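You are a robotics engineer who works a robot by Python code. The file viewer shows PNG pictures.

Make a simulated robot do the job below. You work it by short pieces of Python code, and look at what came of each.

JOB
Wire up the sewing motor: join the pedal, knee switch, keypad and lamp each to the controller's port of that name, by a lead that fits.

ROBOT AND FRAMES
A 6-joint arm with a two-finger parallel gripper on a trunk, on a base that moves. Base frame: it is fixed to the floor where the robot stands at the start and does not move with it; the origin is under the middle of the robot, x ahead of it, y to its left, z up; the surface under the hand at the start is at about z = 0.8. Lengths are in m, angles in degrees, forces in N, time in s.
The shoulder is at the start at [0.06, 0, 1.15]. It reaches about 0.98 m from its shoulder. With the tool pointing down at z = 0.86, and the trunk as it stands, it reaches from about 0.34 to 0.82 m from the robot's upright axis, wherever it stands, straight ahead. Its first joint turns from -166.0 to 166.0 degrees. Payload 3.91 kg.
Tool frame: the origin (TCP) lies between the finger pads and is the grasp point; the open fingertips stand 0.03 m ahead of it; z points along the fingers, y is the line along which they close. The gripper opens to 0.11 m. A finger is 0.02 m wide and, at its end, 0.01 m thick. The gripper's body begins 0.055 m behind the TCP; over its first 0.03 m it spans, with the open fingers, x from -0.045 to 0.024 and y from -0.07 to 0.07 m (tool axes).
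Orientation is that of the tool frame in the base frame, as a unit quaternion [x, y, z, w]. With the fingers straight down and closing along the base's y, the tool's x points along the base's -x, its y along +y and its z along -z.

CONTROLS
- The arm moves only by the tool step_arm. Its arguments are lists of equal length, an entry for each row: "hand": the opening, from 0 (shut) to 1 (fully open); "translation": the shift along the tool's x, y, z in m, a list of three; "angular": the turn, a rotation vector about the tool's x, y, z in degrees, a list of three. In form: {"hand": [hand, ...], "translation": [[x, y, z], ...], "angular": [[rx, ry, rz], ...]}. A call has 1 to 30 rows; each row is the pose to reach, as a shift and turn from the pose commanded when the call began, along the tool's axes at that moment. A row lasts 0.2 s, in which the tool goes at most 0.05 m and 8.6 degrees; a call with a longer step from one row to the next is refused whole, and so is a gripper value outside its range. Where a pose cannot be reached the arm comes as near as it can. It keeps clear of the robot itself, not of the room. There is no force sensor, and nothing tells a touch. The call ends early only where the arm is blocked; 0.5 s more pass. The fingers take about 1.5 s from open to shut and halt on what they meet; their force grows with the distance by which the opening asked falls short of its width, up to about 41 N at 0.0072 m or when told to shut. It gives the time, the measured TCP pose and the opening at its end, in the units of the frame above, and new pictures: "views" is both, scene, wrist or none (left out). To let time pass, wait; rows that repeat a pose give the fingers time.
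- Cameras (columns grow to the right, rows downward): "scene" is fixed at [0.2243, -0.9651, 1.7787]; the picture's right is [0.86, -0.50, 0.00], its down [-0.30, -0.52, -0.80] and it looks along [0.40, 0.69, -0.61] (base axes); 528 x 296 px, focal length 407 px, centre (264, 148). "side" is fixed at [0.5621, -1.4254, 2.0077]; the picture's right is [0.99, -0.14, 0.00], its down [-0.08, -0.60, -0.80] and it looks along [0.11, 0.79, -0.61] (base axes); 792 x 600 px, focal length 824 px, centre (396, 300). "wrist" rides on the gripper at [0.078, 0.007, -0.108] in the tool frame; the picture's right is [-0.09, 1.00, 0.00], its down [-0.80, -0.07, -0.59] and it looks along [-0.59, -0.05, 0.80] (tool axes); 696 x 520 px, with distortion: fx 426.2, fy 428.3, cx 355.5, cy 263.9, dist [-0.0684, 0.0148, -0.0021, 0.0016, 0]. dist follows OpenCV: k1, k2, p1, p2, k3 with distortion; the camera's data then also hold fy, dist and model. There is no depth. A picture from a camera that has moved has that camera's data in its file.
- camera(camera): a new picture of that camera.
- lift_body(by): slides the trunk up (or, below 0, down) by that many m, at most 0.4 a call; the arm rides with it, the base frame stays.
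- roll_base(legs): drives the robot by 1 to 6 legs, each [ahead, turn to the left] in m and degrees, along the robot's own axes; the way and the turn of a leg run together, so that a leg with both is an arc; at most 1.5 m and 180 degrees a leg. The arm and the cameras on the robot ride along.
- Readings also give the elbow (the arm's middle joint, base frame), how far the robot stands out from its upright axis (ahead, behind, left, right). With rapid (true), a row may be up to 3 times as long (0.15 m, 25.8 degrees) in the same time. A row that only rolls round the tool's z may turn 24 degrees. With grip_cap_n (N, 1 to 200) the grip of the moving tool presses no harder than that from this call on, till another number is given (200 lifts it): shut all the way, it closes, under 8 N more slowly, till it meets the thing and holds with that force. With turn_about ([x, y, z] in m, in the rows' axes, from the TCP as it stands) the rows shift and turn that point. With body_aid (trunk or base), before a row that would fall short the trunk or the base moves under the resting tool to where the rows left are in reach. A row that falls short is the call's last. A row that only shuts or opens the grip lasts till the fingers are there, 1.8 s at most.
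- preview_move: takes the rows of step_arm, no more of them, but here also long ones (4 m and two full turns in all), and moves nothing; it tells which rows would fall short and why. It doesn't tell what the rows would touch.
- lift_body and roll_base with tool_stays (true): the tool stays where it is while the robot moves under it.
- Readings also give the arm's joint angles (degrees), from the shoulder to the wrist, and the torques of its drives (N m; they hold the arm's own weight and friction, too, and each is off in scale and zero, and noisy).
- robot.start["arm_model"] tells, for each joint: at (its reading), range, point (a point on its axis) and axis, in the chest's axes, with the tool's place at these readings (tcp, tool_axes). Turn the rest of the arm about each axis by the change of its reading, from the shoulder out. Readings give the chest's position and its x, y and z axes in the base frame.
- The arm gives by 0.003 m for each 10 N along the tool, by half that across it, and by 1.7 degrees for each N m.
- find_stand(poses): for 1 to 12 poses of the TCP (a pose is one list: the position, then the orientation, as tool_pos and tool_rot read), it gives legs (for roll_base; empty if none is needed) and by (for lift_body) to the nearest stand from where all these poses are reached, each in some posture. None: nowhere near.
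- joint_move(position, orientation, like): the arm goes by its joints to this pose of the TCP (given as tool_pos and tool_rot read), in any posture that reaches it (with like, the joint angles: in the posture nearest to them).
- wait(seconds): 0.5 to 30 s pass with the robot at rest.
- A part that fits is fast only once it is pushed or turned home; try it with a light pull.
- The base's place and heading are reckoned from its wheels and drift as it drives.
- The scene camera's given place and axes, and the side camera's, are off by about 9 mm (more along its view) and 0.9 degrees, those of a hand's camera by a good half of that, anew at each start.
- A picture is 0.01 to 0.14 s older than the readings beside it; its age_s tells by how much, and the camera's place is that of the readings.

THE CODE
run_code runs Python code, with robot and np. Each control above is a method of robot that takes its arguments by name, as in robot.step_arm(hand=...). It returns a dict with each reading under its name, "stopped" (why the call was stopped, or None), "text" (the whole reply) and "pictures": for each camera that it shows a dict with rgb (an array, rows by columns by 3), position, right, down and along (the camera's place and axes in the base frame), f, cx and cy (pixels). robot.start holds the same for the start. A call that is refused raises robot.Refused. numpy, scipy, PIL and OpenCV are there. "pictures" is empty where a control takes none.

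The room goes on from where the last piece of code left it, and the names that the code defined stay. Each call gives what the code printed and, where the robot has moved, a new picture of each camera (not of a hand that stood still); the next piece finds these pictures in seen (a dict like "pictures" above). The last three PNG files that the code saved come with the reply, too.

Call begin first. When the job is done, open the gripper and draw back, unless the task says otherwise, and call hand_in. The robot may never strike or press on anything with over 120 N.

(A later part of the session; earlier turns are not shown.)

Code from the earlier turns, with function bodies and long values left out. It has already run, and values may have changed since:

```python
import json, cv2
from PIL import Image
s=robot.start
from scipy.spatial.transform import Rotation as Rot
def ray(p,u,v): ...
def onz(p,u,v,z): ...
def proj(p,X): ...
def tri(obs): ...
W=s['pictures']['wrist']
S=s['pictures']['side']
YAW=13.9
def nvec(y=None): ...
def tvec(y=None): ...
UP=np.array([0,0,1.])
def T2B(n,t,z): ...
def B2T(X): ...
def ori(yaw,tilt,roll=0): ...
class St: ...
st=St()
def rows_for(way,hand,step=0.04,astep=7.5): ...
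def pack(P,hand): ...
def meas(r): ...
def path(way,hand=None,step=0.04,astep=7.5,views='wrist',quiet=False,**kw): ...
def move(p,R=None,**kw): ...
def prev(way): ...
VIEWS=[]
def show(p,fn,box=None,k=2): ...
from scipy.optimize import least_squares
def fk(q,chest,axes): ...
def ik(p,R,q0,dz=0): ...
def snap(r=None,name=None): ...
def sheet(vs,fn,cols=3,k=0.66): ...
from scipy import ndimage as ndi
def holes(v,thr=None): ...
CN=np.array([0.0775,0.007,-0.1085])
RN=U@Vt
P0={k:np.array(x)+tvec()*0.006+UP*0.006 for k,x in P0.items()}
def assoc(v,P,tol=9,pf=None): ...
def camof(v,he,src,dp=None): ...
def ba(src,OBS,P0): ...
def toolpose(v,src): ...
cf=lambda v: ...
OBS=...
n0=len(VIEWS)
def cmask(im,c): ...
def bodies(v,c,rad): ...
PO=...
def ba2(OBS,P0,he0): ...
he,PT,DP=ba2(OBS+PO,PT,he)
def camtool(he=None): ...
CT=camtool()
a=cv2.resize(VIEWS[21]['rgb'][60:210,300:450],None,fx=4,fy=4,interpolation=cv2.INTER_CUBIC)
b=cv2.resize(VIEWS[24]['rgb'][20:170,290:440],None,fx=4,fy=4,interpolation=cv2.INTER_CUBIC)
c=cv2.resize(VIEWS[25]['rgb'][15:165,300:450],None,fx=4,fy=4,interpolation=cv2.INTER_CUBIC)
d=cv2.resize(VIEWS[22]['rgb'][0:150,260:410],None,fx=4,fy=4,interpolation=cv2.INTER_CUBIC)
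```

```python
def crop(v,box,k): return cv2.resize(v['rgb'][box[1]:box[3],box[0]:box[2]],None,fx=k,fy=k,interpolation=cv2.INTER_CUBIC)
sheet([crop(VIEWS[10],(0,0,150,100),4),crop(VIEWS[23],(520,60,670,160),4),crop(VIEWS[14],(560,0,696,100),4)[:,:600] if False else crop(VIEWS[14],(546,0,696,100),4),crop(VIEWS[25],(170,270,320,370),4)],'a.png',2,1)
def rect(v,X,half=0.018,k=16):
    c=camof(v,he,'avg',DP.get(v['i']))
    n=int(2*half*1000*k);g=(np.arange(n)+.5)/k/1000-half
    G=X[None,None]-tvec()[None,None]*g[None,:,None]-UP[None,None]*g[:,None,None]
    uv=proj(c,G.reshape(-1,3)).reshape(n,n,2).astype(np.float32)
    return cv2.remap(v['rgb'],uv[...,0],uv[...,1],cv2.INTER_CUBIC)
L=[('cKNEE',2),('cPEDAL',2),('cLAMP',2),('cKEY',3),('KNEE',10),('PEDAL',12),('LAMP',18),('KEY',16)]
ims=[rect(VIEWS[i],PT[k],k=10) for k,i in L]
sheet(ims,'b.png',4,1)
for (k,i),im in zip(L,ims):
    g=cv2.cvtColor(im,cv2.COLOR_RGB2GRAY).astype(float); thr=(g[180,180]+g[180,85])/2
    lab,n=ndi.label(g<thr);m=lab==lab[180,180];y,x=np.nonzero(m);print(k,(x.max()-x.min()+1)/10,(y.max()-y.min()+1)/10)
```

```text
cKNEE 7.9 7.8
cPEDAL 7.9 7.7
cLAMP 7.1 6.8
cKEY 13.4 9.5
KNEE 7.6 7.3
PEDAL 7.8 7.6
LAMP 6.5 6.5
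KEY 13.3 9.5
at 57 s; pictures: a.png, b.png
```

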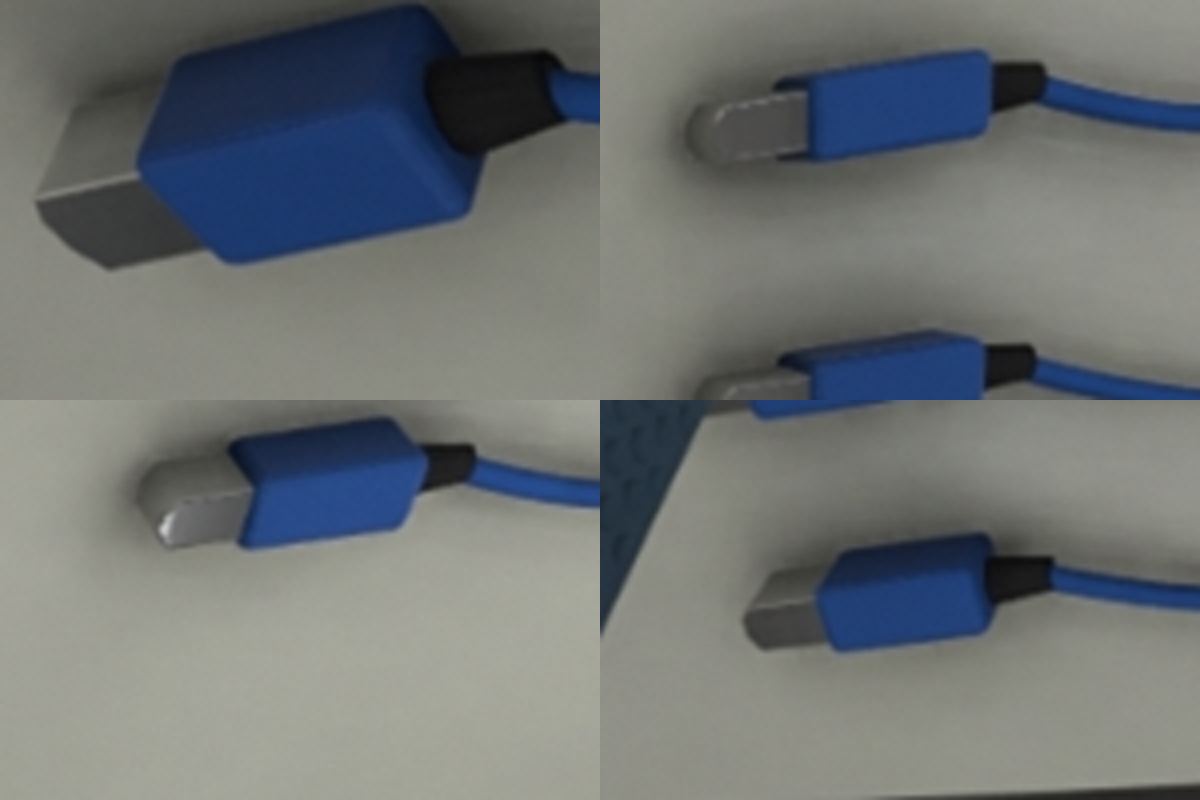

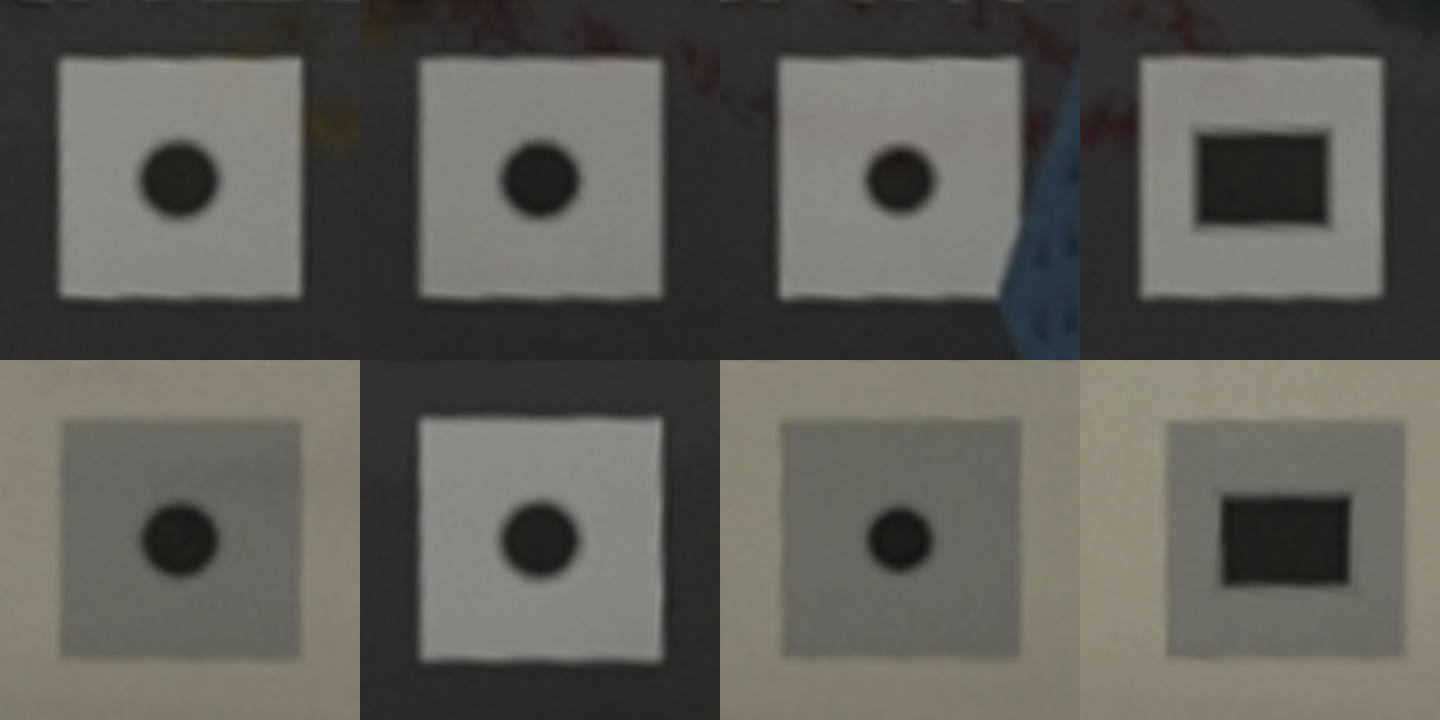

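```python
cb=lambda i:camof(VIEWS[i],he,'avg',DP.get(i))
def mp(i,box,pts,z,off=(0,0)):
    return np.array([B2T(onz(cb(i),box[0]+(u-off[0]+.5)/4-.5,box[1]+(v-off[1]+.5)/4-.5,z)) for u,v in pts])
def rep(nm,A):
    # tip, front-l, front-r, back-l, back-r, boot end
    f=(A[1]+A[2])/2;b=(A[3]+A[4])/2;d=A[0]-A[5]
    print(nm,'tip',np.linalg.norm(A[0]-f)*1000,'body',np.linalg.norm(f-b)*1000,'dia',np.linalg.norm(A[1]-A[2])*1000,np.linalg.norm(A[3]-A[4])*1000,'boot',np.linalg.norm(b-A[5])*1000,'yaw',np.degrees(np.arctan2(d[1],d[0])),'c',(f+b)/2)
rep('g1',mp(21,(300,60),[(527,240),(479,174),(443,256),(304,97),(269,179),(214,106)],0.8078))
rep('g2',mp(21,(300,60),[(403,503),(356,447),(328,521),(190,379),(161,454),(107,389)],0.8078))
rep('r1',mp(25,(300,15),[(499,646),(252,699),(291,805),(63,788),(107,888),(11,872)],0.8085,(0,600)))
rep('y2',mp(22,(260,0),[(668,628),(886,769),(817,853),(1035,922),(967,998),(1057,1014)],0.8085,(600,600)))
rep('b1top',mp(24,(290,20),[(693,183),(793,113),(809,215),(999,73),(1013,176),(1084,114)],0.818,(600,0)))
# fixed cameras: refine by known points, then triangulate the lamp head
SC=s['pictures']['scene']
show(SC,'a.png',(320,140,440,250),10); show(S,'b.png',(480,330,620,510),7)
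```

```text
g1 tip 9.579809273674856 body 25.327053476799247 dia 11.327320549282014 11.091421423459181 boot 10.293065990005967 yaw 63.6883325506819 c [ 0.667  -0.3559  0.8078]
g2 tip 9.228119417989223 body 25.504901308446705 dia 11.379616491397476 11.371405902715026 boot 10.268136234181465 yaw 64.35750413616378 c [ 0.7024 -0.3737  0.8078]
r1 tip 29.82818365315802 body 25.283486411063297 dia 12.987470476040293 12.833337885190796 boot 10.282985226047344 yaw 108.38184607861456 c [0.5952 0.0472 0.8085]
y2 tip 29.887669389620772 body 25.824881599941158 dia 13.119461286828908 12.729729966830048 boot 9.915471613568885 yaw -137.80500775902956 c [ 0.5874 -0.2727  0.8085]
b1top tip 13.230007438601401 body 24.808586315324202 dia 11.437377170193027 11.394214010540235 boot 9.274245119566745 yaw -85.51896538245146 c [ 0.6941 -0.0298  0.818 ]
at 57 s; pictures: a.png, b.png
```

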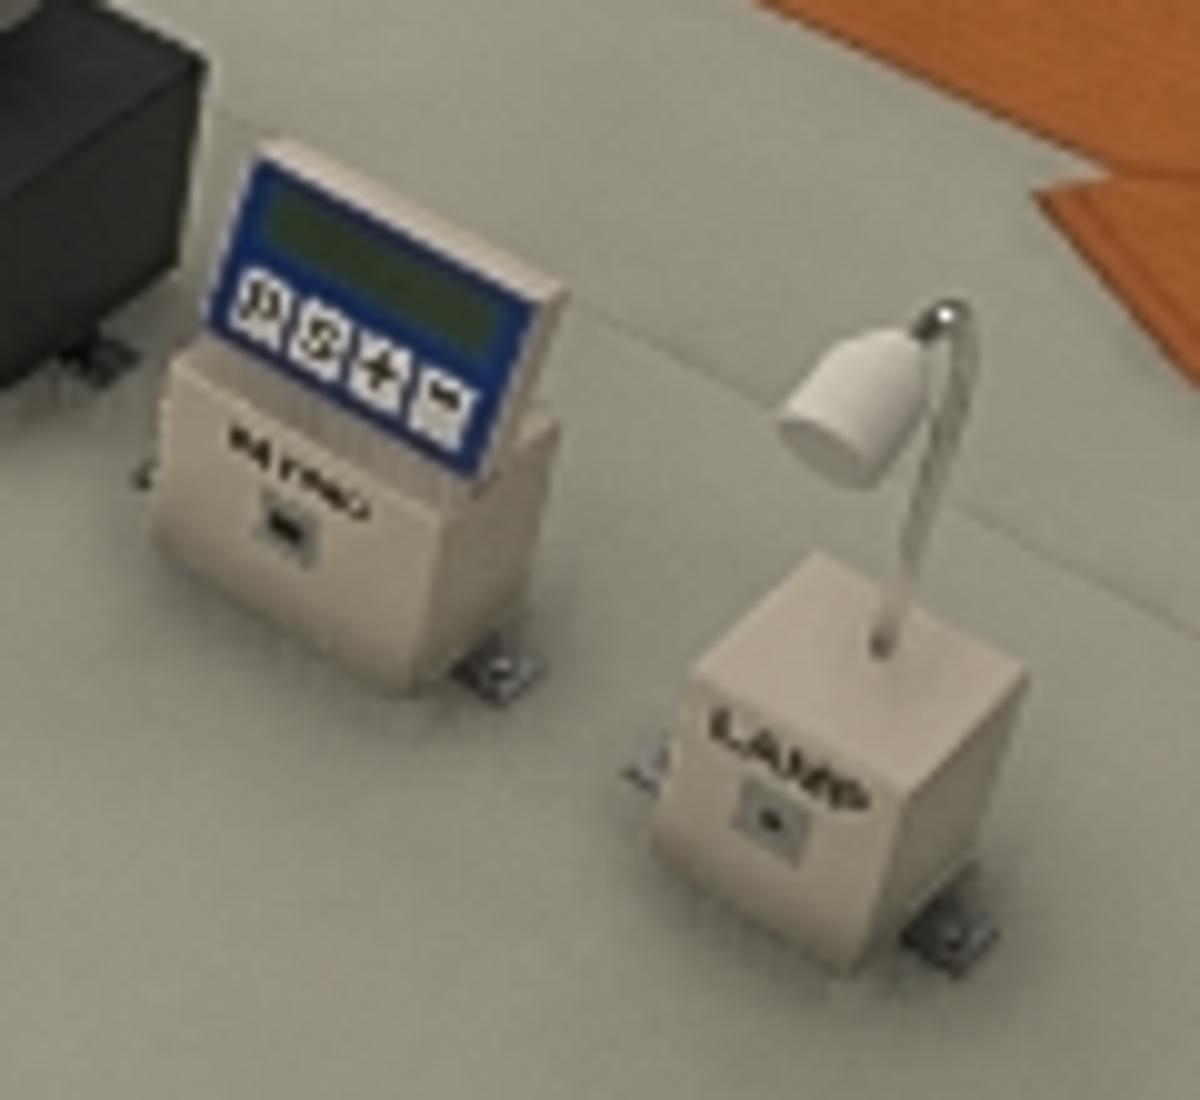

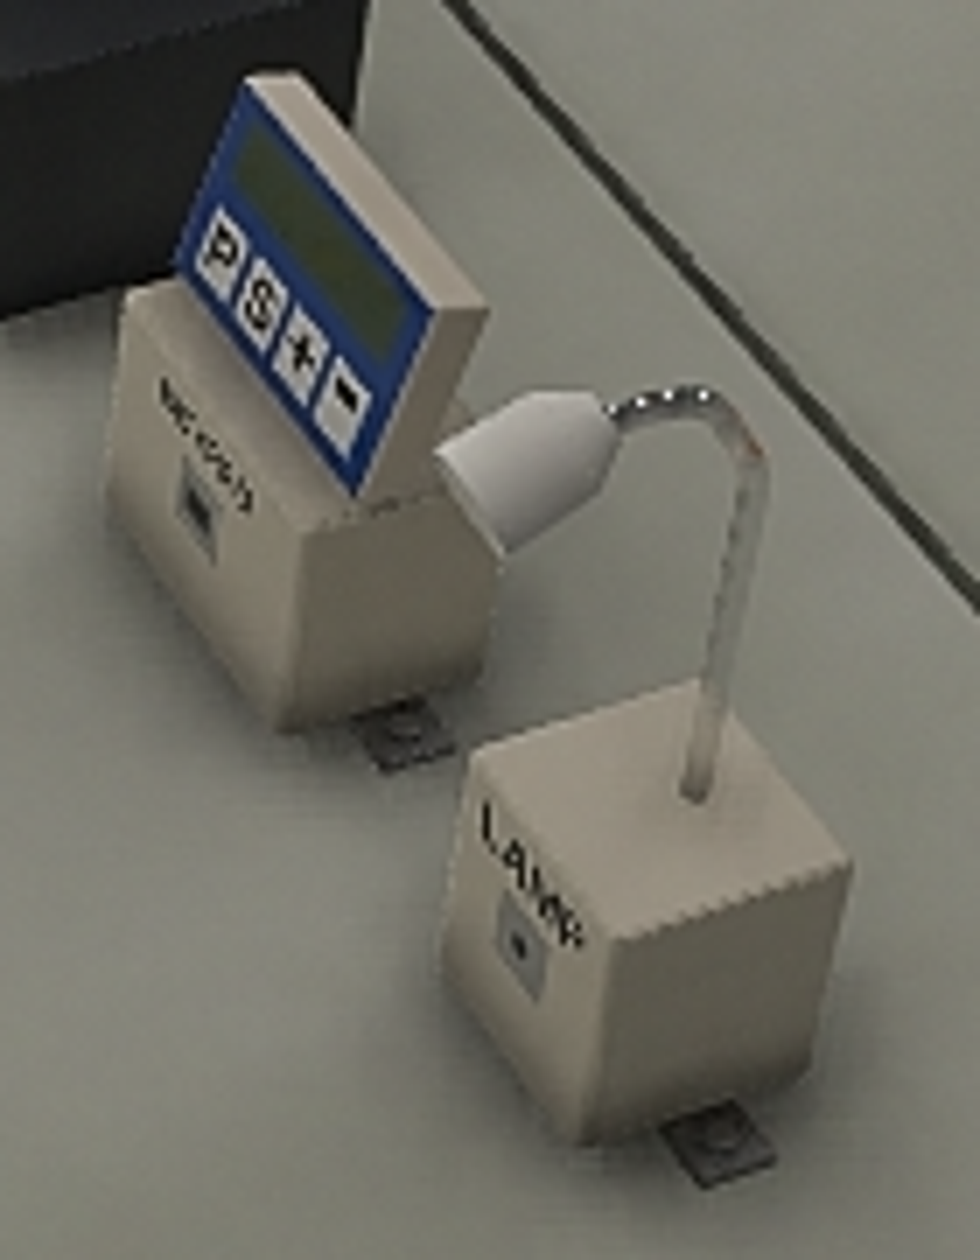

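```python
sp={'cKNEE':(552,398),'cPEDAL':(587,443),'cLAMP':(623,492),'cKEY':(661,543),'KNEE':(467,279),'KEY':(775,699),'LAMP':(913,885),'PEDAL':(389,175),'r1':(167,398),'r2':(207,379),'y2':(289,652),'b1':(316,423),'b2':(361,409),'g1':(438,699),'g2':(496,703)}
def adj(c,x):
    R=Rot.from_rotvec(x[3:]).as_matrix();d=dict(c);d.update(position=c['position']+x[:3],right=R@c['right'],down=R@c['down'],along=R@c['along']);return d
uv=np.array([(250+(a+.5)/3-.5,170+(b+.5)/3-.5) for a,b in sp.values()]);XX=np.array([PT[k] for k in sp])
o=least_squares(lambda x:np.r_[(proj(adj(S,x),XX)-uv).ravel()/0.4,x[:3]/0.015,x[3:]/0.02],np.zeros(6),x_scale=0.001)
S2=adj(S,o.x);print(o.x,np.abs(o.fun[:-6]).max()*0.4)
def ont(c,u,v,t):
    o,d=ray(c,u,v);return B2T(o+d*(t-o@tvec(13.9))/(d@tvec(13.9)))
for nm,(u,v) in {'mouth centre':(470,503),'head back':(610,412),'neck foot':(693,795),'neck top':(680,392)}.items():
    print(nm,ont(S2,480+u/7-.43,330+v/7-.43,-0.6553))
for nm,(u,v) in {'disp low':(355,492),'disp top':(432,312),'box top':(303,535)}.items():
    print(nm,ont(S2,480+u/7-.43,330+v/7-.43,-0.4726-0.055))
```

```text
[-0.0138  0.0033 -0.0019  0.0109 -0.0088 -0.0058] 0.9770103228551079
mouth centre [ 0.8244 -0.6553  1.0222]
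head back [ 0.8615 -0.6553  1.0398]
neck foot [ 0.9102 -0.6553  0.8862]
neck top [ 0.8816 -0.6553  1.0397]
disp low [ 0.8798 -0.5276  0.8935]
disp top [ 0.8964 -0.5276  0.955 ]
box top [ 0.8646 -0.5276  0.8824]
at 57 s; pictures: none, as the robot has not moved
```

```python
r=move(T2B(0.68,-0.50,0.95),ori(YAW-8,35),hand=0.3,views='both')
r=move(st.p,hand=0.3)
v=snap(r)
sd=robot.camera(camera='side')['pictures']['side']
p_,R_=toolpose(v,'avg')
k=6;c0=proj(S2,p_+R_@[0,0,-0.1])[0].astype(int);box=(c0[0]-100,c0[1]-90,c0[0]+100,c0[1]+90)
im=crop(sd,box,k)
def line(im,c,A,B,box,k,col):
    a=(proj(c,[A,B])-box[:2]+.5)*k-.5;cv2.line(im,tuple(a[0].round().astype(int).tolist()),tuple(a[1].round().astype(int).tolist()),col,1,cv2.LINE_AA)
for x in(-0.06,-0.045,0,0.024): line(im,S2,p_+R_@[x,0,0.03],p_+R_@[x,0,-0.25],box,k,(255,0,0))
for z in(0.03,-0.055,-0.1,-0.15,-0.2): line(im,S2,p_+R_@[-0.08,0,z],p_+R_@[0.1,0,z],box,k,(255,255,0))
Image.fromarray(im).save('a.png'); show(v,'b.png',(230,160,470,380),5)
```

```text
at [ 0.6789 -0.4989  0.9506] err mm [-1.0702  1.0922  0.6   ] deg [-0.33 -0.11  0.13] open 0.0332 q [29.5, 12.3, 0.0, 109.9, 27.9, 27.7, -44.2]
at [ 0.679  -0.4987  0.9505] err mm [-1.0221  1.2864  0.5   ] deg [-0.26 -0.1   0.27] open 0.0332 q [29.4, 12.3, 0.0, 109.9, 27.7, 27.6, -43.9]
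at 60 s; pictures: scene, wrist, side, a.png, b.png
```

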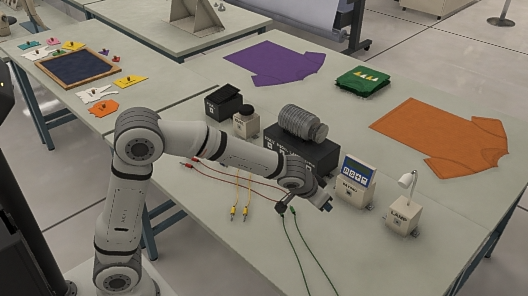

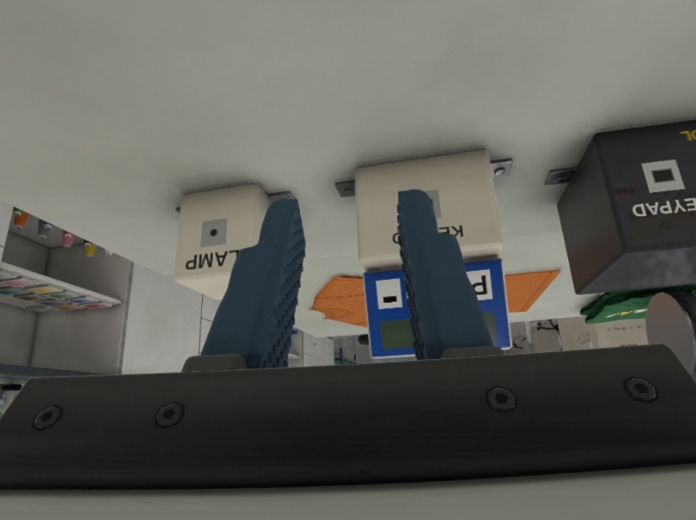

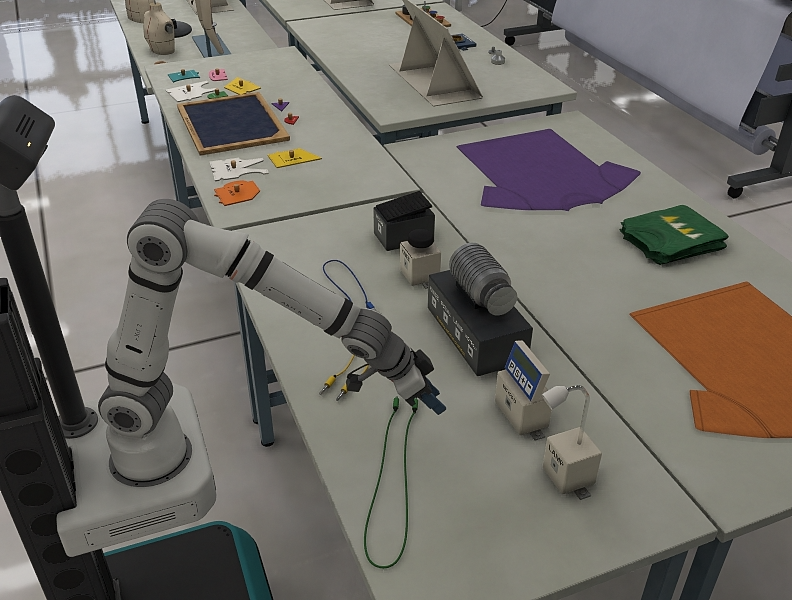

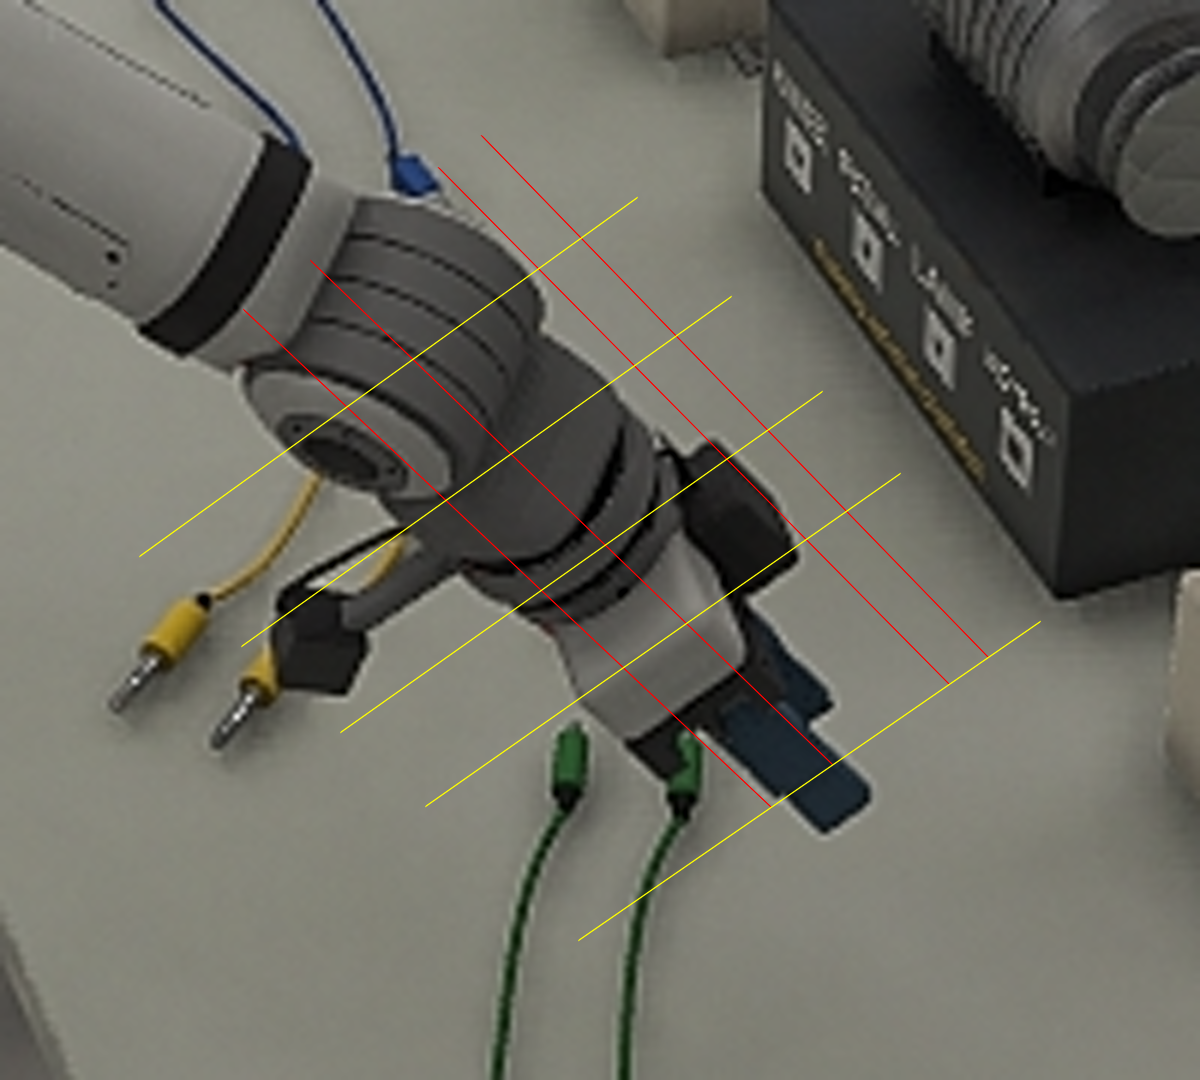

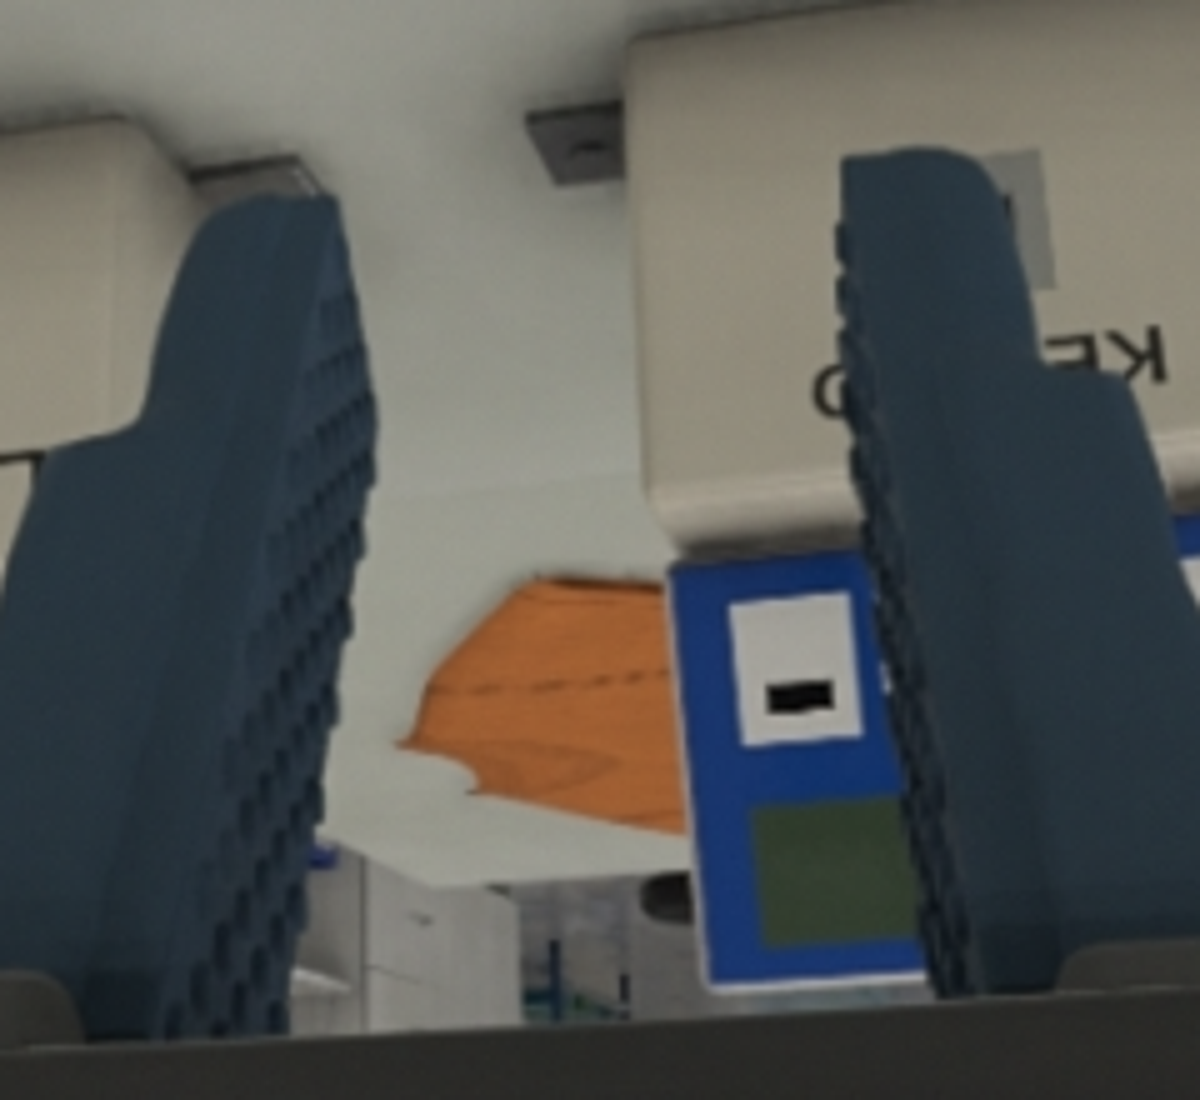

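```python
FO=[(1,-1,0.1099,190.4,207.5),(-1,-1,0.1099,205.4,251.4),(1,1,0.1099,510.3,183.7),(-1,1,0.1099,503.7,230.7),(1,-1,0.0332,296.6,199.0),(-1,-1,0.0332,304.8,241.6),(1,1,0.0332,398.0,191.2)]
he_ba=he.copy()
def ff(x):
    c=camtool(x[:6]);w,g,zt=x[6:]
    X=[[a*w/2,b*(o/2+g),zt] for a,b,o,_,_ in FO]
    return np.r_[(proj(c,X)-[f[3:] for f in FO]).ravel()/0.4,(x[:3]-he_ba[:3])/[0.0008,0.0012,0.0008],(x[3:6]-he_ba[3:])/np.radians([0.075,0.11,0.07]),(w-0.02)/0.002,g/0.001,(zt-0.03)/0.002]
o=least_squares(ff,np.r_[he,0.02,0,0.03],x_scale=0.001);print(o.x[:3]*1000,np.degrees(o.x[3:6]),o.x[6:]*1000,o.fun.round(1))
```

```text
[0.1601 1.4865 6.8692] [ 0.0115 -0.2168 -0.3525] [18.5788  0.9416 30.1055] [-0.  -0.1 -0.1 -2.3 -0.  -0.6 -0.1 -2.3  0.3  0.  -0.   4.7 -0.2  0.5  0.  -0.8 -0.   0.6 -0.  -0.7 -0.7  0.9  0.1]
at 60 s; pictures: none, as the robot has not moved
```

```python
he=o.x[:6].copy(); CT=camtool(); FW=0.0093
TZ=0.802
DIM={'grn':dict(L=0.025,r=0.0056,tip=0.0095,tr=0.00275),'red':dict(L=0.025,r=0.0065,tip=0.030,tr=0.0032),'yel':dict(L=0.025,r=0.0065,tip=0.030,tr=0.0032),
     'blu':dict(L=0.025,w=0.0114,h=0.017,tip=0.0135,tw=0.008,th=0.0117),'bluf':dict(L=0.025,w=0.017,h=0.0114,tip=0.0135,tw=0.0117,th=0.008)}
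ANG=np.linspace(0,2*np.pi,32,endpoint=False)
def ring(x,r): return np.stack([0*ANG+x,r*np.cos(ANG),r*np.sin(ANG)],1)
def rbox(x,w,h): return np.array([[x,w/2,h/2],[x,-w/2,h/2],[x,-w/2,-h/2],[x,w/2,-h/2]])
def model(c):
    d=DIM[c]   # plug frame: origin at body front, x forward, z up
    if 'r' in d:
        body=np.vstack([ring(0,d['r']),ring(-d['L'],d['r'])]);tip=np.vstack([ring(0,d['tr']),ring(d['tip']-0.002,d['tr']),ring(d['tip'],d['tr']*0.5)])
    else:
        e=0.001
        body=np.vstack([rbox(x,d['w']-2*e*a,d['h']-2*e*b) for x,a,b in[(0,1,1),(-e,0,1),(-e,1,0),(-d['L'],1,1),(-d['L']+e,0,1),(-d['L']+e,1,0)]])
        tip=np.vstack([rbox(0,d['tw'],d['th']),rbox(d['tip']-0.002,d['tw'],d['th']),rbox(d['tip'],d['tw']-0.004,d['th']-0.004)])
    boot=np.vstack([ring(-d['L'],0.004),ring(-d['L']-0.010,0.0028)])
    return body,tip,boot
def Rplug(yaw,pitch=0,roll=0): return Rot.from_euler('ZYX',[yaw,-pitch,roll],degrees=True).as_matrix()
DIRS=np.stack([np.cos(ANG),np.sin(ANG)],1)
def bodypts(v,c,near,rad):
    k=3;im=cv2.resize(v['rgb'],None,fx=k,fy=k,interpolation=cv2.INTER_CUBIC)
    m=cmask(im,c[:3]).astype(np.uint8)
    mo=cv2.morphologyEx(m,cv2.MORPH_OPEN,cv2.getStructuringElement(cv2.MORPH_ELLIPSE,(int(rad*k)*2+1,)*2))
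    lab,n=ndi.label(mo);cs=np.array(ndi.center_of_mass(mo,lab,range(1,n+1)))[:,::-1]/k
    j=np.linalg.norm(cs-near,axis=1).argmin()+1
    mm=ndi.binary_dilation(lab==j,iterations=int(rad*k*0.7))&(m>0)
    y,x=np.nonzero(mm);return (np.stack([x,y],1)+.5)/k-.5
def fitplug(v,c,F,yaw,cam=None,free_z=False):
    cam=cam or camof(v,he,'avg');body=model(c)[0];F=np.array(F,float)
    ctr=F-nvec(yaw)*0.0125;dist=np.linalg.norm(ctr-cam['position'])
    pts=bodypts(v,c,proj(cam,ctr)[0],426*0.0029/dist);sup=(pts@DIRS.T).max(0)
    def f(x):
        uv=proj(cam,F+[x[0],x[1],0]+body@Rplug(yaw+x[2]*1000).T);return (uv@DIRS.T).max(0)+x[3]*1000-sup
    o=least_squares(f,np.zeros(4),x_scale=0.001,loss='soft_l1')
    return F+[o.x[0],o.x[1],0],yaw+o.x[2]*1000,np.sqrt((o.fun**2).mean()),o.x[3]*1000
def overlay(v,cam,c,F,R,fn='a.png',half=60,k=9,marks=(),ctr=None,both=True):
    c0=(proj(cam,F)[0] if ctr is None else np.array(ctr)).astype(int);c0=np.clip(c0,half,[696-half,520-half]);box=(c0[0]-half,c0[1]-half,c0[0]+half,c0[1]+half)
    raw=crop(v,box,k);raw=np.clip(raw.astype(float)*1.35,0,255).astype(np.uint8);im=raw.copy()
    to=lambda X:((proj(cam,X)-box[:2]+.5)*k-.5)
    for part,col in zip(model(c),[(255,0,255),(0,255,255),(255,255,0)]):
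        h=cv2.convexHull(to(F+part@R.T).astype(np.float32));cv2.polylines(im,[h.round().astype(np.int32)],True,col,1,cv2.LINE_AA)
    for M in marks: cv2.polylines(im,[to(M).round().astype(np.int32)],True,(255,60,60),1,cv2.LINE_AA)
    out=np.hstack([raw,im]) if both else im
    if fn: Image.fromarray(out).save(fn)
    return out
def grasp_pose(F,yaw,tilt,back=0.0205,clear=0.0007):
    R=ori(yaw,tilt);L=np.array(F)-nvec(yaw)*back;L[2]=TZ+clear
    return L-R@[FW,0,0.030],R
def fingers(p,R,op): return [p+np.array([[FW,y,0.0],[FW,y,0.03],[-FW,y,0.03],[-FW,y,0.0]])@R.T for y in(-op/2,op/2)]
cur=dict(c='grn',yaw=YAW+64.3,tilt=35); cur['F']=T2B(0.7024,-0.3737,0.8078)+nvec(cur['yaw'])*0.0125
p,R=grasp_pose(cur['F'],cur['yaw'],cur['tilt'])
r=path([(p+UP*0.08,R),(p+UP*0.025,R)],hand=0.27);v=snap(r)
F,yaw,rms,b=fitplug(v,'grn',cur['F'],cur['yaw']);print(B2T(F),B2T(F-cur['F'])*1000,yaw-YAW,rms,b)
_=overlay(v,camof(v,he,'avg'),'grn',F,Rplug(yaw),k=6)
```

```text
at [ 0.6922 -0.3881  0.8589] err mm [-2.524   1.488   1.2912] deg [ 0.14 -0.31  0.05] open 0.0295 q [26.3, 28.3, 0.0, 101.8, 42.2, 59.0, -117.2]
[ 0.7111 -0.3608  0.8078] [3.3034 1.5949 0.    ] 64.59771376247036 2.1123832718591253 -5.270943100133164
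at 63 s; pictures: scene, wrist, side, a.png
```

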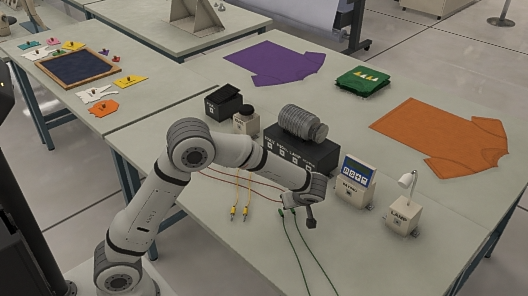

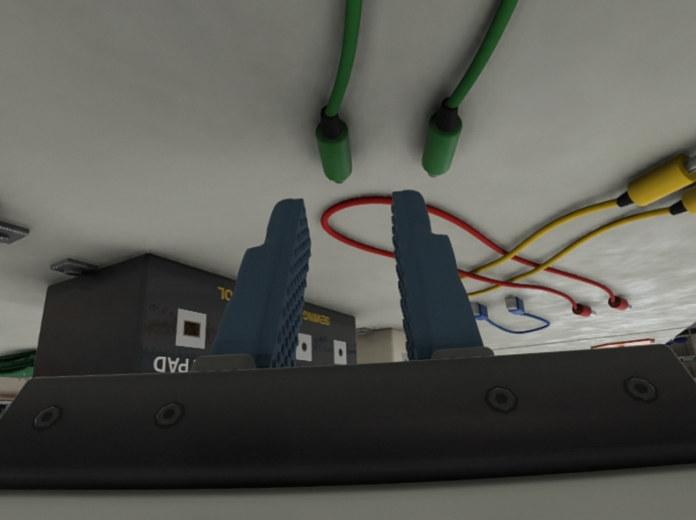

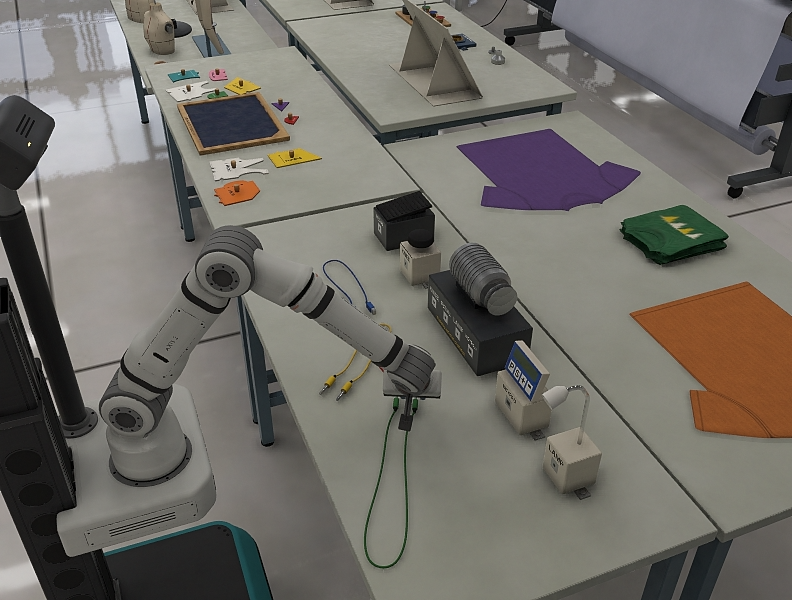

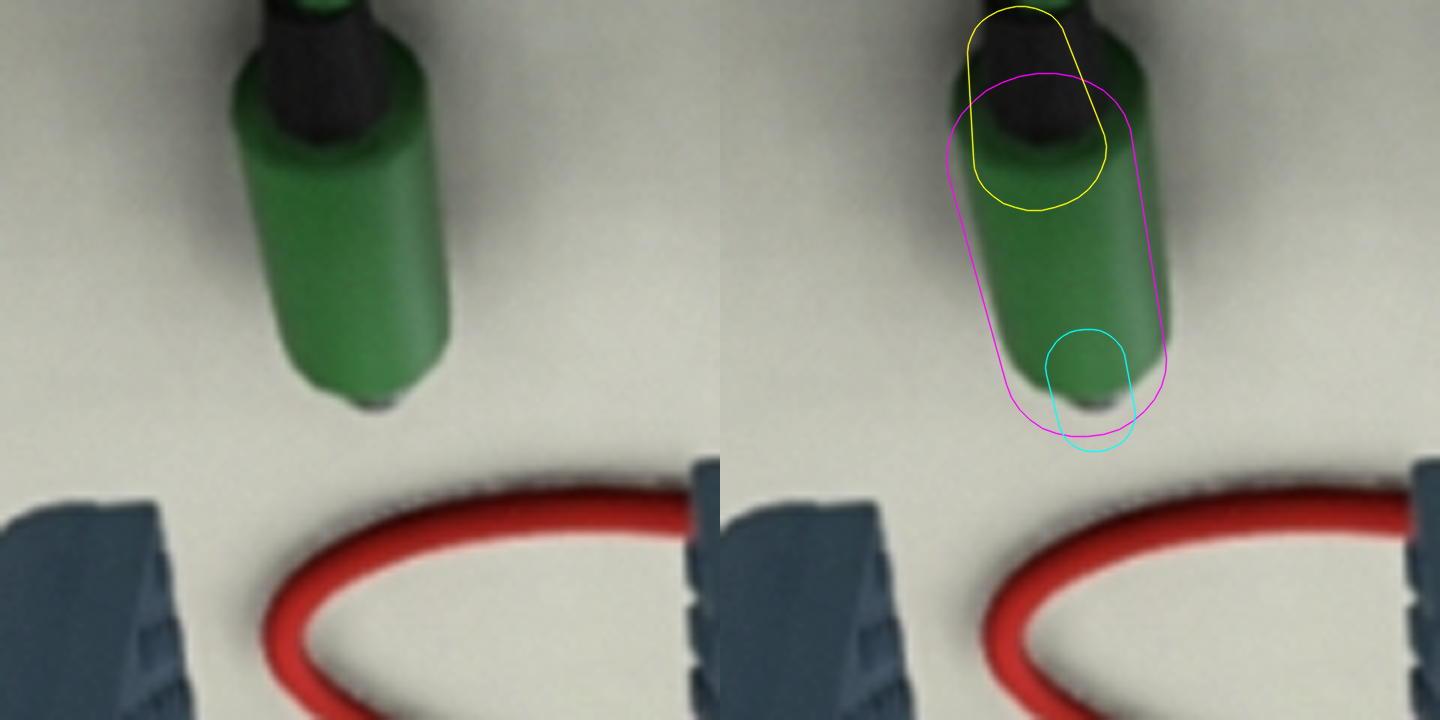

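```python
def samp(im,P): 
    return np.stack([ndi.map_coordinates(im[...,i],[P[...,1],P[...,0]],order=1,mode='nearest') for i in range(3)],-1)
def hull_samples(uv,step=1.5):
    h=cv2.convexHull(uv.astype(np.float32),returnPoints=False)[:,0];c=uv[h].mean(0);out=[]
    for a,b in zip(h,np.roll(h,-1)):
        d=uv[b]-uv[a];L=np.linalg.norm(d)
        if L<0.2: continue
        nrm=np.array([d[1],-d[0]])/L
        if nrm@(uv[a]-c)<0:nrm=-nrm
        m=max(1,int(round(L/step)))
        for i in range(m): out.append((a,b,(i+.5)/m,*nrm))
    return np.array(out)
def inside(uv,P,margin):
    h=cv2.convexHull(uv.astype(np.float32));return np.array([cv2.pointPolygonTest(h,(float(x),float(y)),True)>-margin for x,y in P])
def edgefit(v,cam,c,pose,x0,sig,occl=(),rng=(6,4,2.5,2),usetip=True,verbose=False):
    """pose(x)->(F,R); sig: prior sd of x"""
    im=ndi.gaussian_filter(v['rgb'].astype(float),(0.6,0.6,0));im=np.sqrt(im)*16
    body,tip,boot=model(c);x=np.array(x0,float);sig=np.array(sig,float)
    for w in rng:
        F,R=pose(x);ub,ut,uo=[proj(cam,F+m@R.T) for m in(body,tip,boot)];items=[]
        for M,uv,oth in [(body,ub,[uo,ut])]+([(tip,ut,[ub])] if usetip else []):
            Hs=hull_samples(uv);a=Hs[:,0].astype(int);b=Hs[:,1].astype(int);t=Hs[:,2:3];N=Hs[:,3:]
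            X=M[a]*(1-t)+M[b]*t;P=proj(cam,F+X@R.T);ok=np.ones(len(P),bool)
            for o_ in list(oth)+list(occl): ok&=~inside(o_,P,1.5)
            X,P,N=X[ok],P[ok],N[ok]
            if not len(X): continue
            ds=np.arange(-w-.5,w+.51,0.25);V=samp(im,P[:,None]+N[:,None]*ds[None,:,None])
            G=np.linalg.norm(V[:,4:]-V[:,:-4],axis=2);dd=ds[2:-2];j=G.argmax(1);g=G.max(1)
            wgt=np.clip(G-0.7*g[:,None],0,None)*(np.abs(dd[None]-dd[j][:,None])<1.3);d=(wgt*dd).sum(1)/wgt.sum(1)
            good=(g>5)&(j>0)&(j<len(dd)-1)
            items.append((X[good],(P+N*d[:,None])[good],N[good]))
        X,Q,N=[np.vstack(z) for z in zip(*items)]
        def f(y):
            F,R=pose(y*sig);return np.r_[((proj(cam,F+X@R.T)-Q)*N).sum(1)/0.6,(y-np.array(x0)/sig)*2]
        o=least_squares(f,x/sig,loss='cauchy',f_scale=1.5,diff_step=None);x=o.x*sig
    res=o.fun[:len(X)]*0.6
    return x,np.median(np.abs(res)),len(X)
def fit_table(v,c,F0,yaw0,sz=0.0005,rng=(7,5,3,2),occl=(),syaw=5):
    cam=camof(v,he,'avg')
    pose=lambda x:(F0+x[:3],Rplug(yaw0+x[3]))
    x,e,n=edgefit(v,cam,c,pose,np.zeros(4),[0.005,0.005,sz,syaw],rng=rng,occl=occl)
    print('fit: d mm',B2T(x[:3])*1000,'yaw rel',round(yaw0+x[3]-YAW,1),'med res',round(e,2),'n',n,'F',B2T(F0+x[:3]))
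    return F0+x[:3],yaw0+x[3]
F,yaw=fit_table(v,'grn',cur['F'],cur['yaw'])
F_,yaw_=fit_table(v,'grn',cur['F'],cur['yaw'],sz=0.005)
_=overlay(v,camof(v,he,'avg'),'grn',F,Rplug(yaw),k=6,ctr=(335,150))
```

```text
fit: d mm [ 0.269  -3.2215  0.2262] yaw rel 63.3 med res 0.29 n 93 F [ 0.7081 -0.3657  0.808 ]
fit: d mm [ 0.0162 -3.6435  0.5466] yaw rel 63.3 med res 0.3 n 95 F [ 0.7078 -0.3661  0.8083]
at 63 s; pictures: a.png
```

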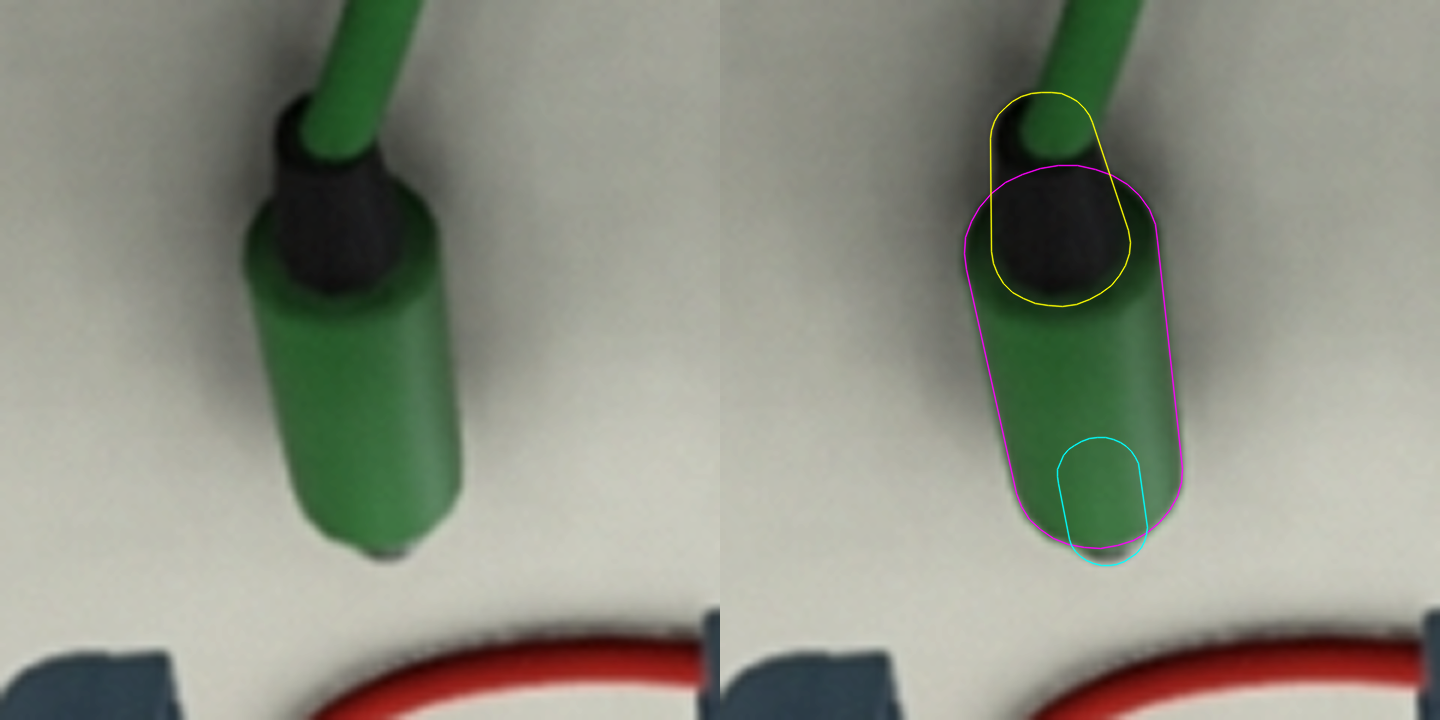

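```python
def est(v=None):
    return toolpose(v or VIEWS[-1],'avg')
def goto(p,R,via=(),**kw):
    """move so that the estimated true pose becomes p,R (corrects the present offset)"""
    pe,Re=est();off=pe-st.p;Ro=Re@st.R.T
    r=path([(q-off,Ro.T@Q) for q,Q in list(via)+[(p,R)]],**kw);return snap(r)
def low(v=None):
    p,R=est(v);return (p+R@[FW,0,0.03])[2]-TZ
def fing_occl(op):
    return [proj(CT,np.array([[x,sg*y,z] for x in(-FW,FW) for y in(op/2,op/2+0.011) for z in(0.03,-0.03)])) for sg in(-1,1)]
cur['F'],cur['yaw']=F,yaw
p,R=grasp_pose(F,yaw,35)
v=goto(p+UP*0.007,R,step=0.01);print('low',low())
F,yaw=fit_table(v,'grn',cur['F'],cur['yaw'])
F_,yaw_=fit_table(v,'grn',cur['F'],cur['yaw'],sz=0.005)
print(st.last['joint torques'])
p,R=grasp_pose(F,yaw,35)
v=goto(p,R,step=0.004);print('low',low());print(st.last['joint torques'])
F,yaw=fit_table(v,'grn',F,yaw)
F_,yaw_=fit_table(v,'grn',F,yaw,sz=0.005)
pe,Re=est();print('F in tool',Re.T@(F-pe)*1000)
_=overlay(v,camof(v,he,'avg'),'grn',F,Rplug(yaw),k=6,marks=fingers(pe,Re,v['open']))
```

```text
at [ 0.6959 -0.3935  0.8407] err mm [-1.1892  0.474   2.6508] deg [-0.06 -0.24  0.2 ] open 0.0295 q [26.3, 30.3, 0.0, 101.6, 42.8, 57.1, -117.5]
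low 0.009121631597813984
fit: d mm [-1.5055 -1.5935 -0.0838] yaw rel 63.4 med res 0.14 n 81 F [ 0.7066 -0.3673  0.8079]
fit: d mm [-1.4309 -1.4554 -0.1716] yaw rel 63.4 med res 0.14 n 81 F [ 0.7067 -0.3671  0.8079]
[0.51, -24.14, 0.27, -8.95, 0.37, 0.07, 0.13]
at [ 0.6933 -0.3942  0.8319] err mm [-0.1454  0.5871  2.3012] deg [-0.31 -0.27  0.15] open 0.0295 q [26.7, 30.8, 0.0, 102.5, 43.3, 56.3, -118.9]
low -0.00029953317736297613
[0.42, -23.97, 0.21, -8.57, 0.3, 0.11, 0.13]
fit: d mm [ 0.5523  0.1663 -0.6737] yaw rel 63.5 med res 0.21 n 80 F [ 0.7071 -0.3671  0.8073]
fit: d mm [ 0.1614  0.2779 -0.1513] yaw rel 63.5 med res 0.23 n 80 F [ 0.7073 -0.3668  0.8071]
F in tool [-11.2087   0.1202  37.4665]
at 65 s; pictures: scene, wrist, side, a.png
```

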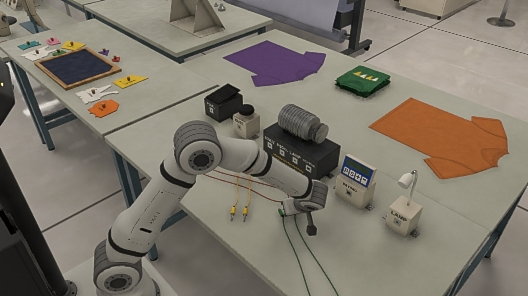

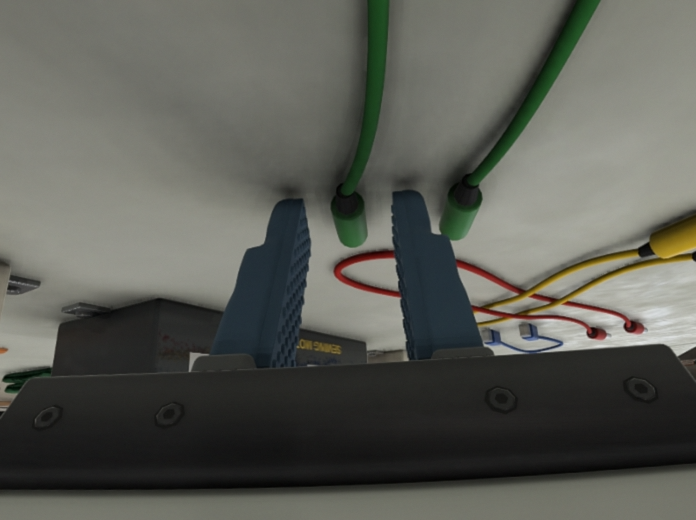

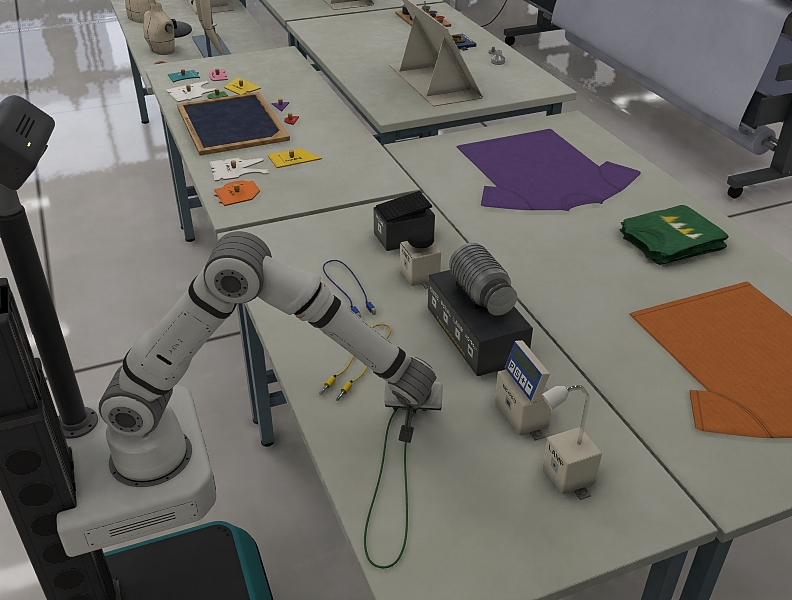

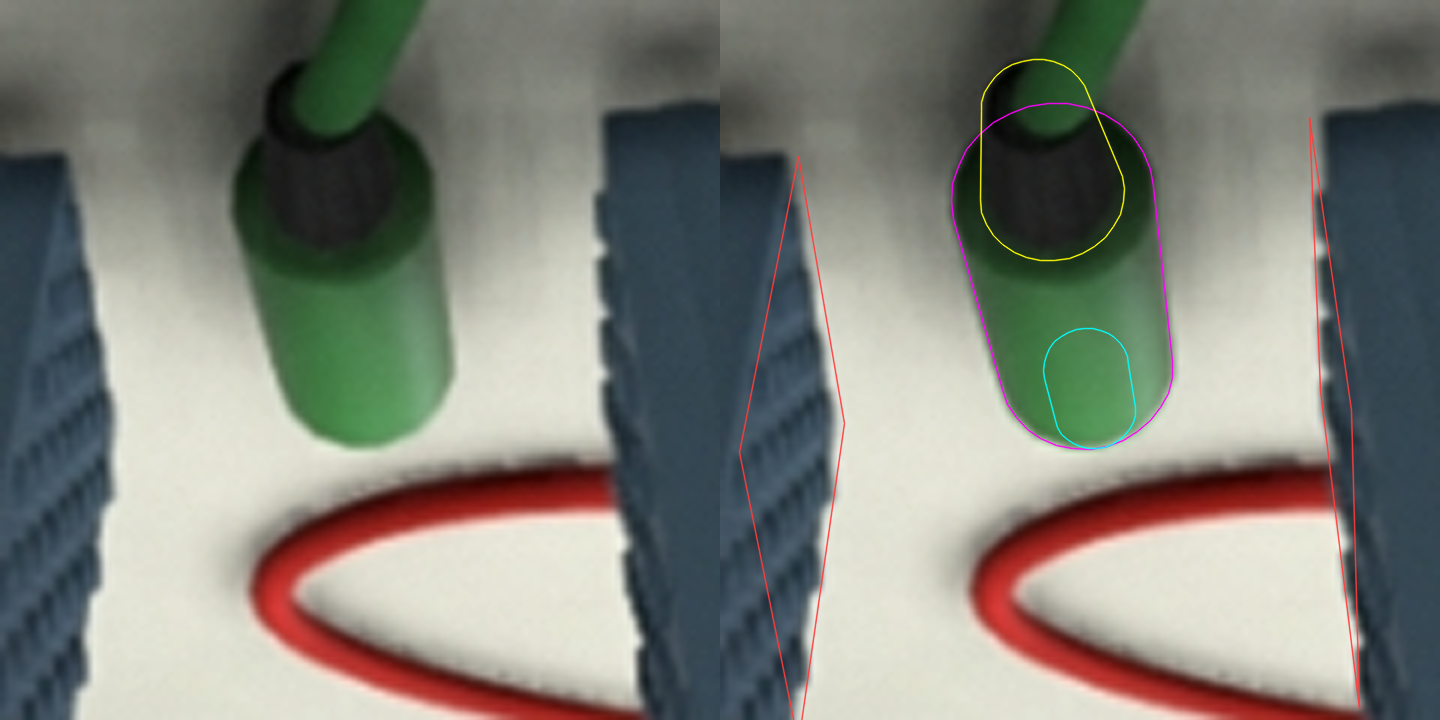

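```python
def feat(v0,v1,box):
    a=cv2.cvtColor(v0['rgb'],cv2.COLOR_RGB2GRAY).astype(np.float32)[box[1]:box[3],box[0]:box[2]];b=cv2.cvtColor(v1['rgb'],cv2.COLOR_RGB2GRAY).astype(np.float32)
    M=np.array([[1,0,box[0]],[0,1,box[1]]],np.float32)
    rs=cv2.matchTemplate(b[max(0,box[1]-25):box[3]+25,box[0]-15:box[2]+15],a,cv2.TM_CCOEFF_NORMED);j=np.unravel_index(rs.argmax(),rs.shape)
    M[0,2]=box[0]-15+j[1];M[1,2]=max(0,box[1]-25)+j[0]
    _,M=cv2.findTransformECC(a,b,M,cv2.MOTION_TRANSLATION,(3,50,1e-5),None,3);return M[:,2]-box[:2]
v0=v;ims=[crop(v,(260,160,440,260),4)]
for i in range(5):
    r=move(st.p-UP*0.001,quiet=True);v=snap(r)
    print(i,'low',round(low()*1000,1),feat(v0,v,(325,180,375,250)),r['joint torques'])
    ims.append(crop(v,(260,160,440,260),4))
    if r['joint torques'][1]>-22: break
sheet(ims,'a.png',2,1)
```

```text
0 low -1.9 [-2.3997  2.241 ] [0.13, -23.57, 0.36, -8.56, 0.23, 0.14, 0.17]
1 low -1.9 [-2.4562  3.7229] [0.1, -22.78, 0.23, -8.94, 0.2, 0.18, 0.22]
2 low -1.9 [-2.402   3.6709] [0.41, -21.3, 0.26, -8.08, 0.04, -0.05, 0.1]
at 66 s; pictures: scene, wrist, side, a.png
```

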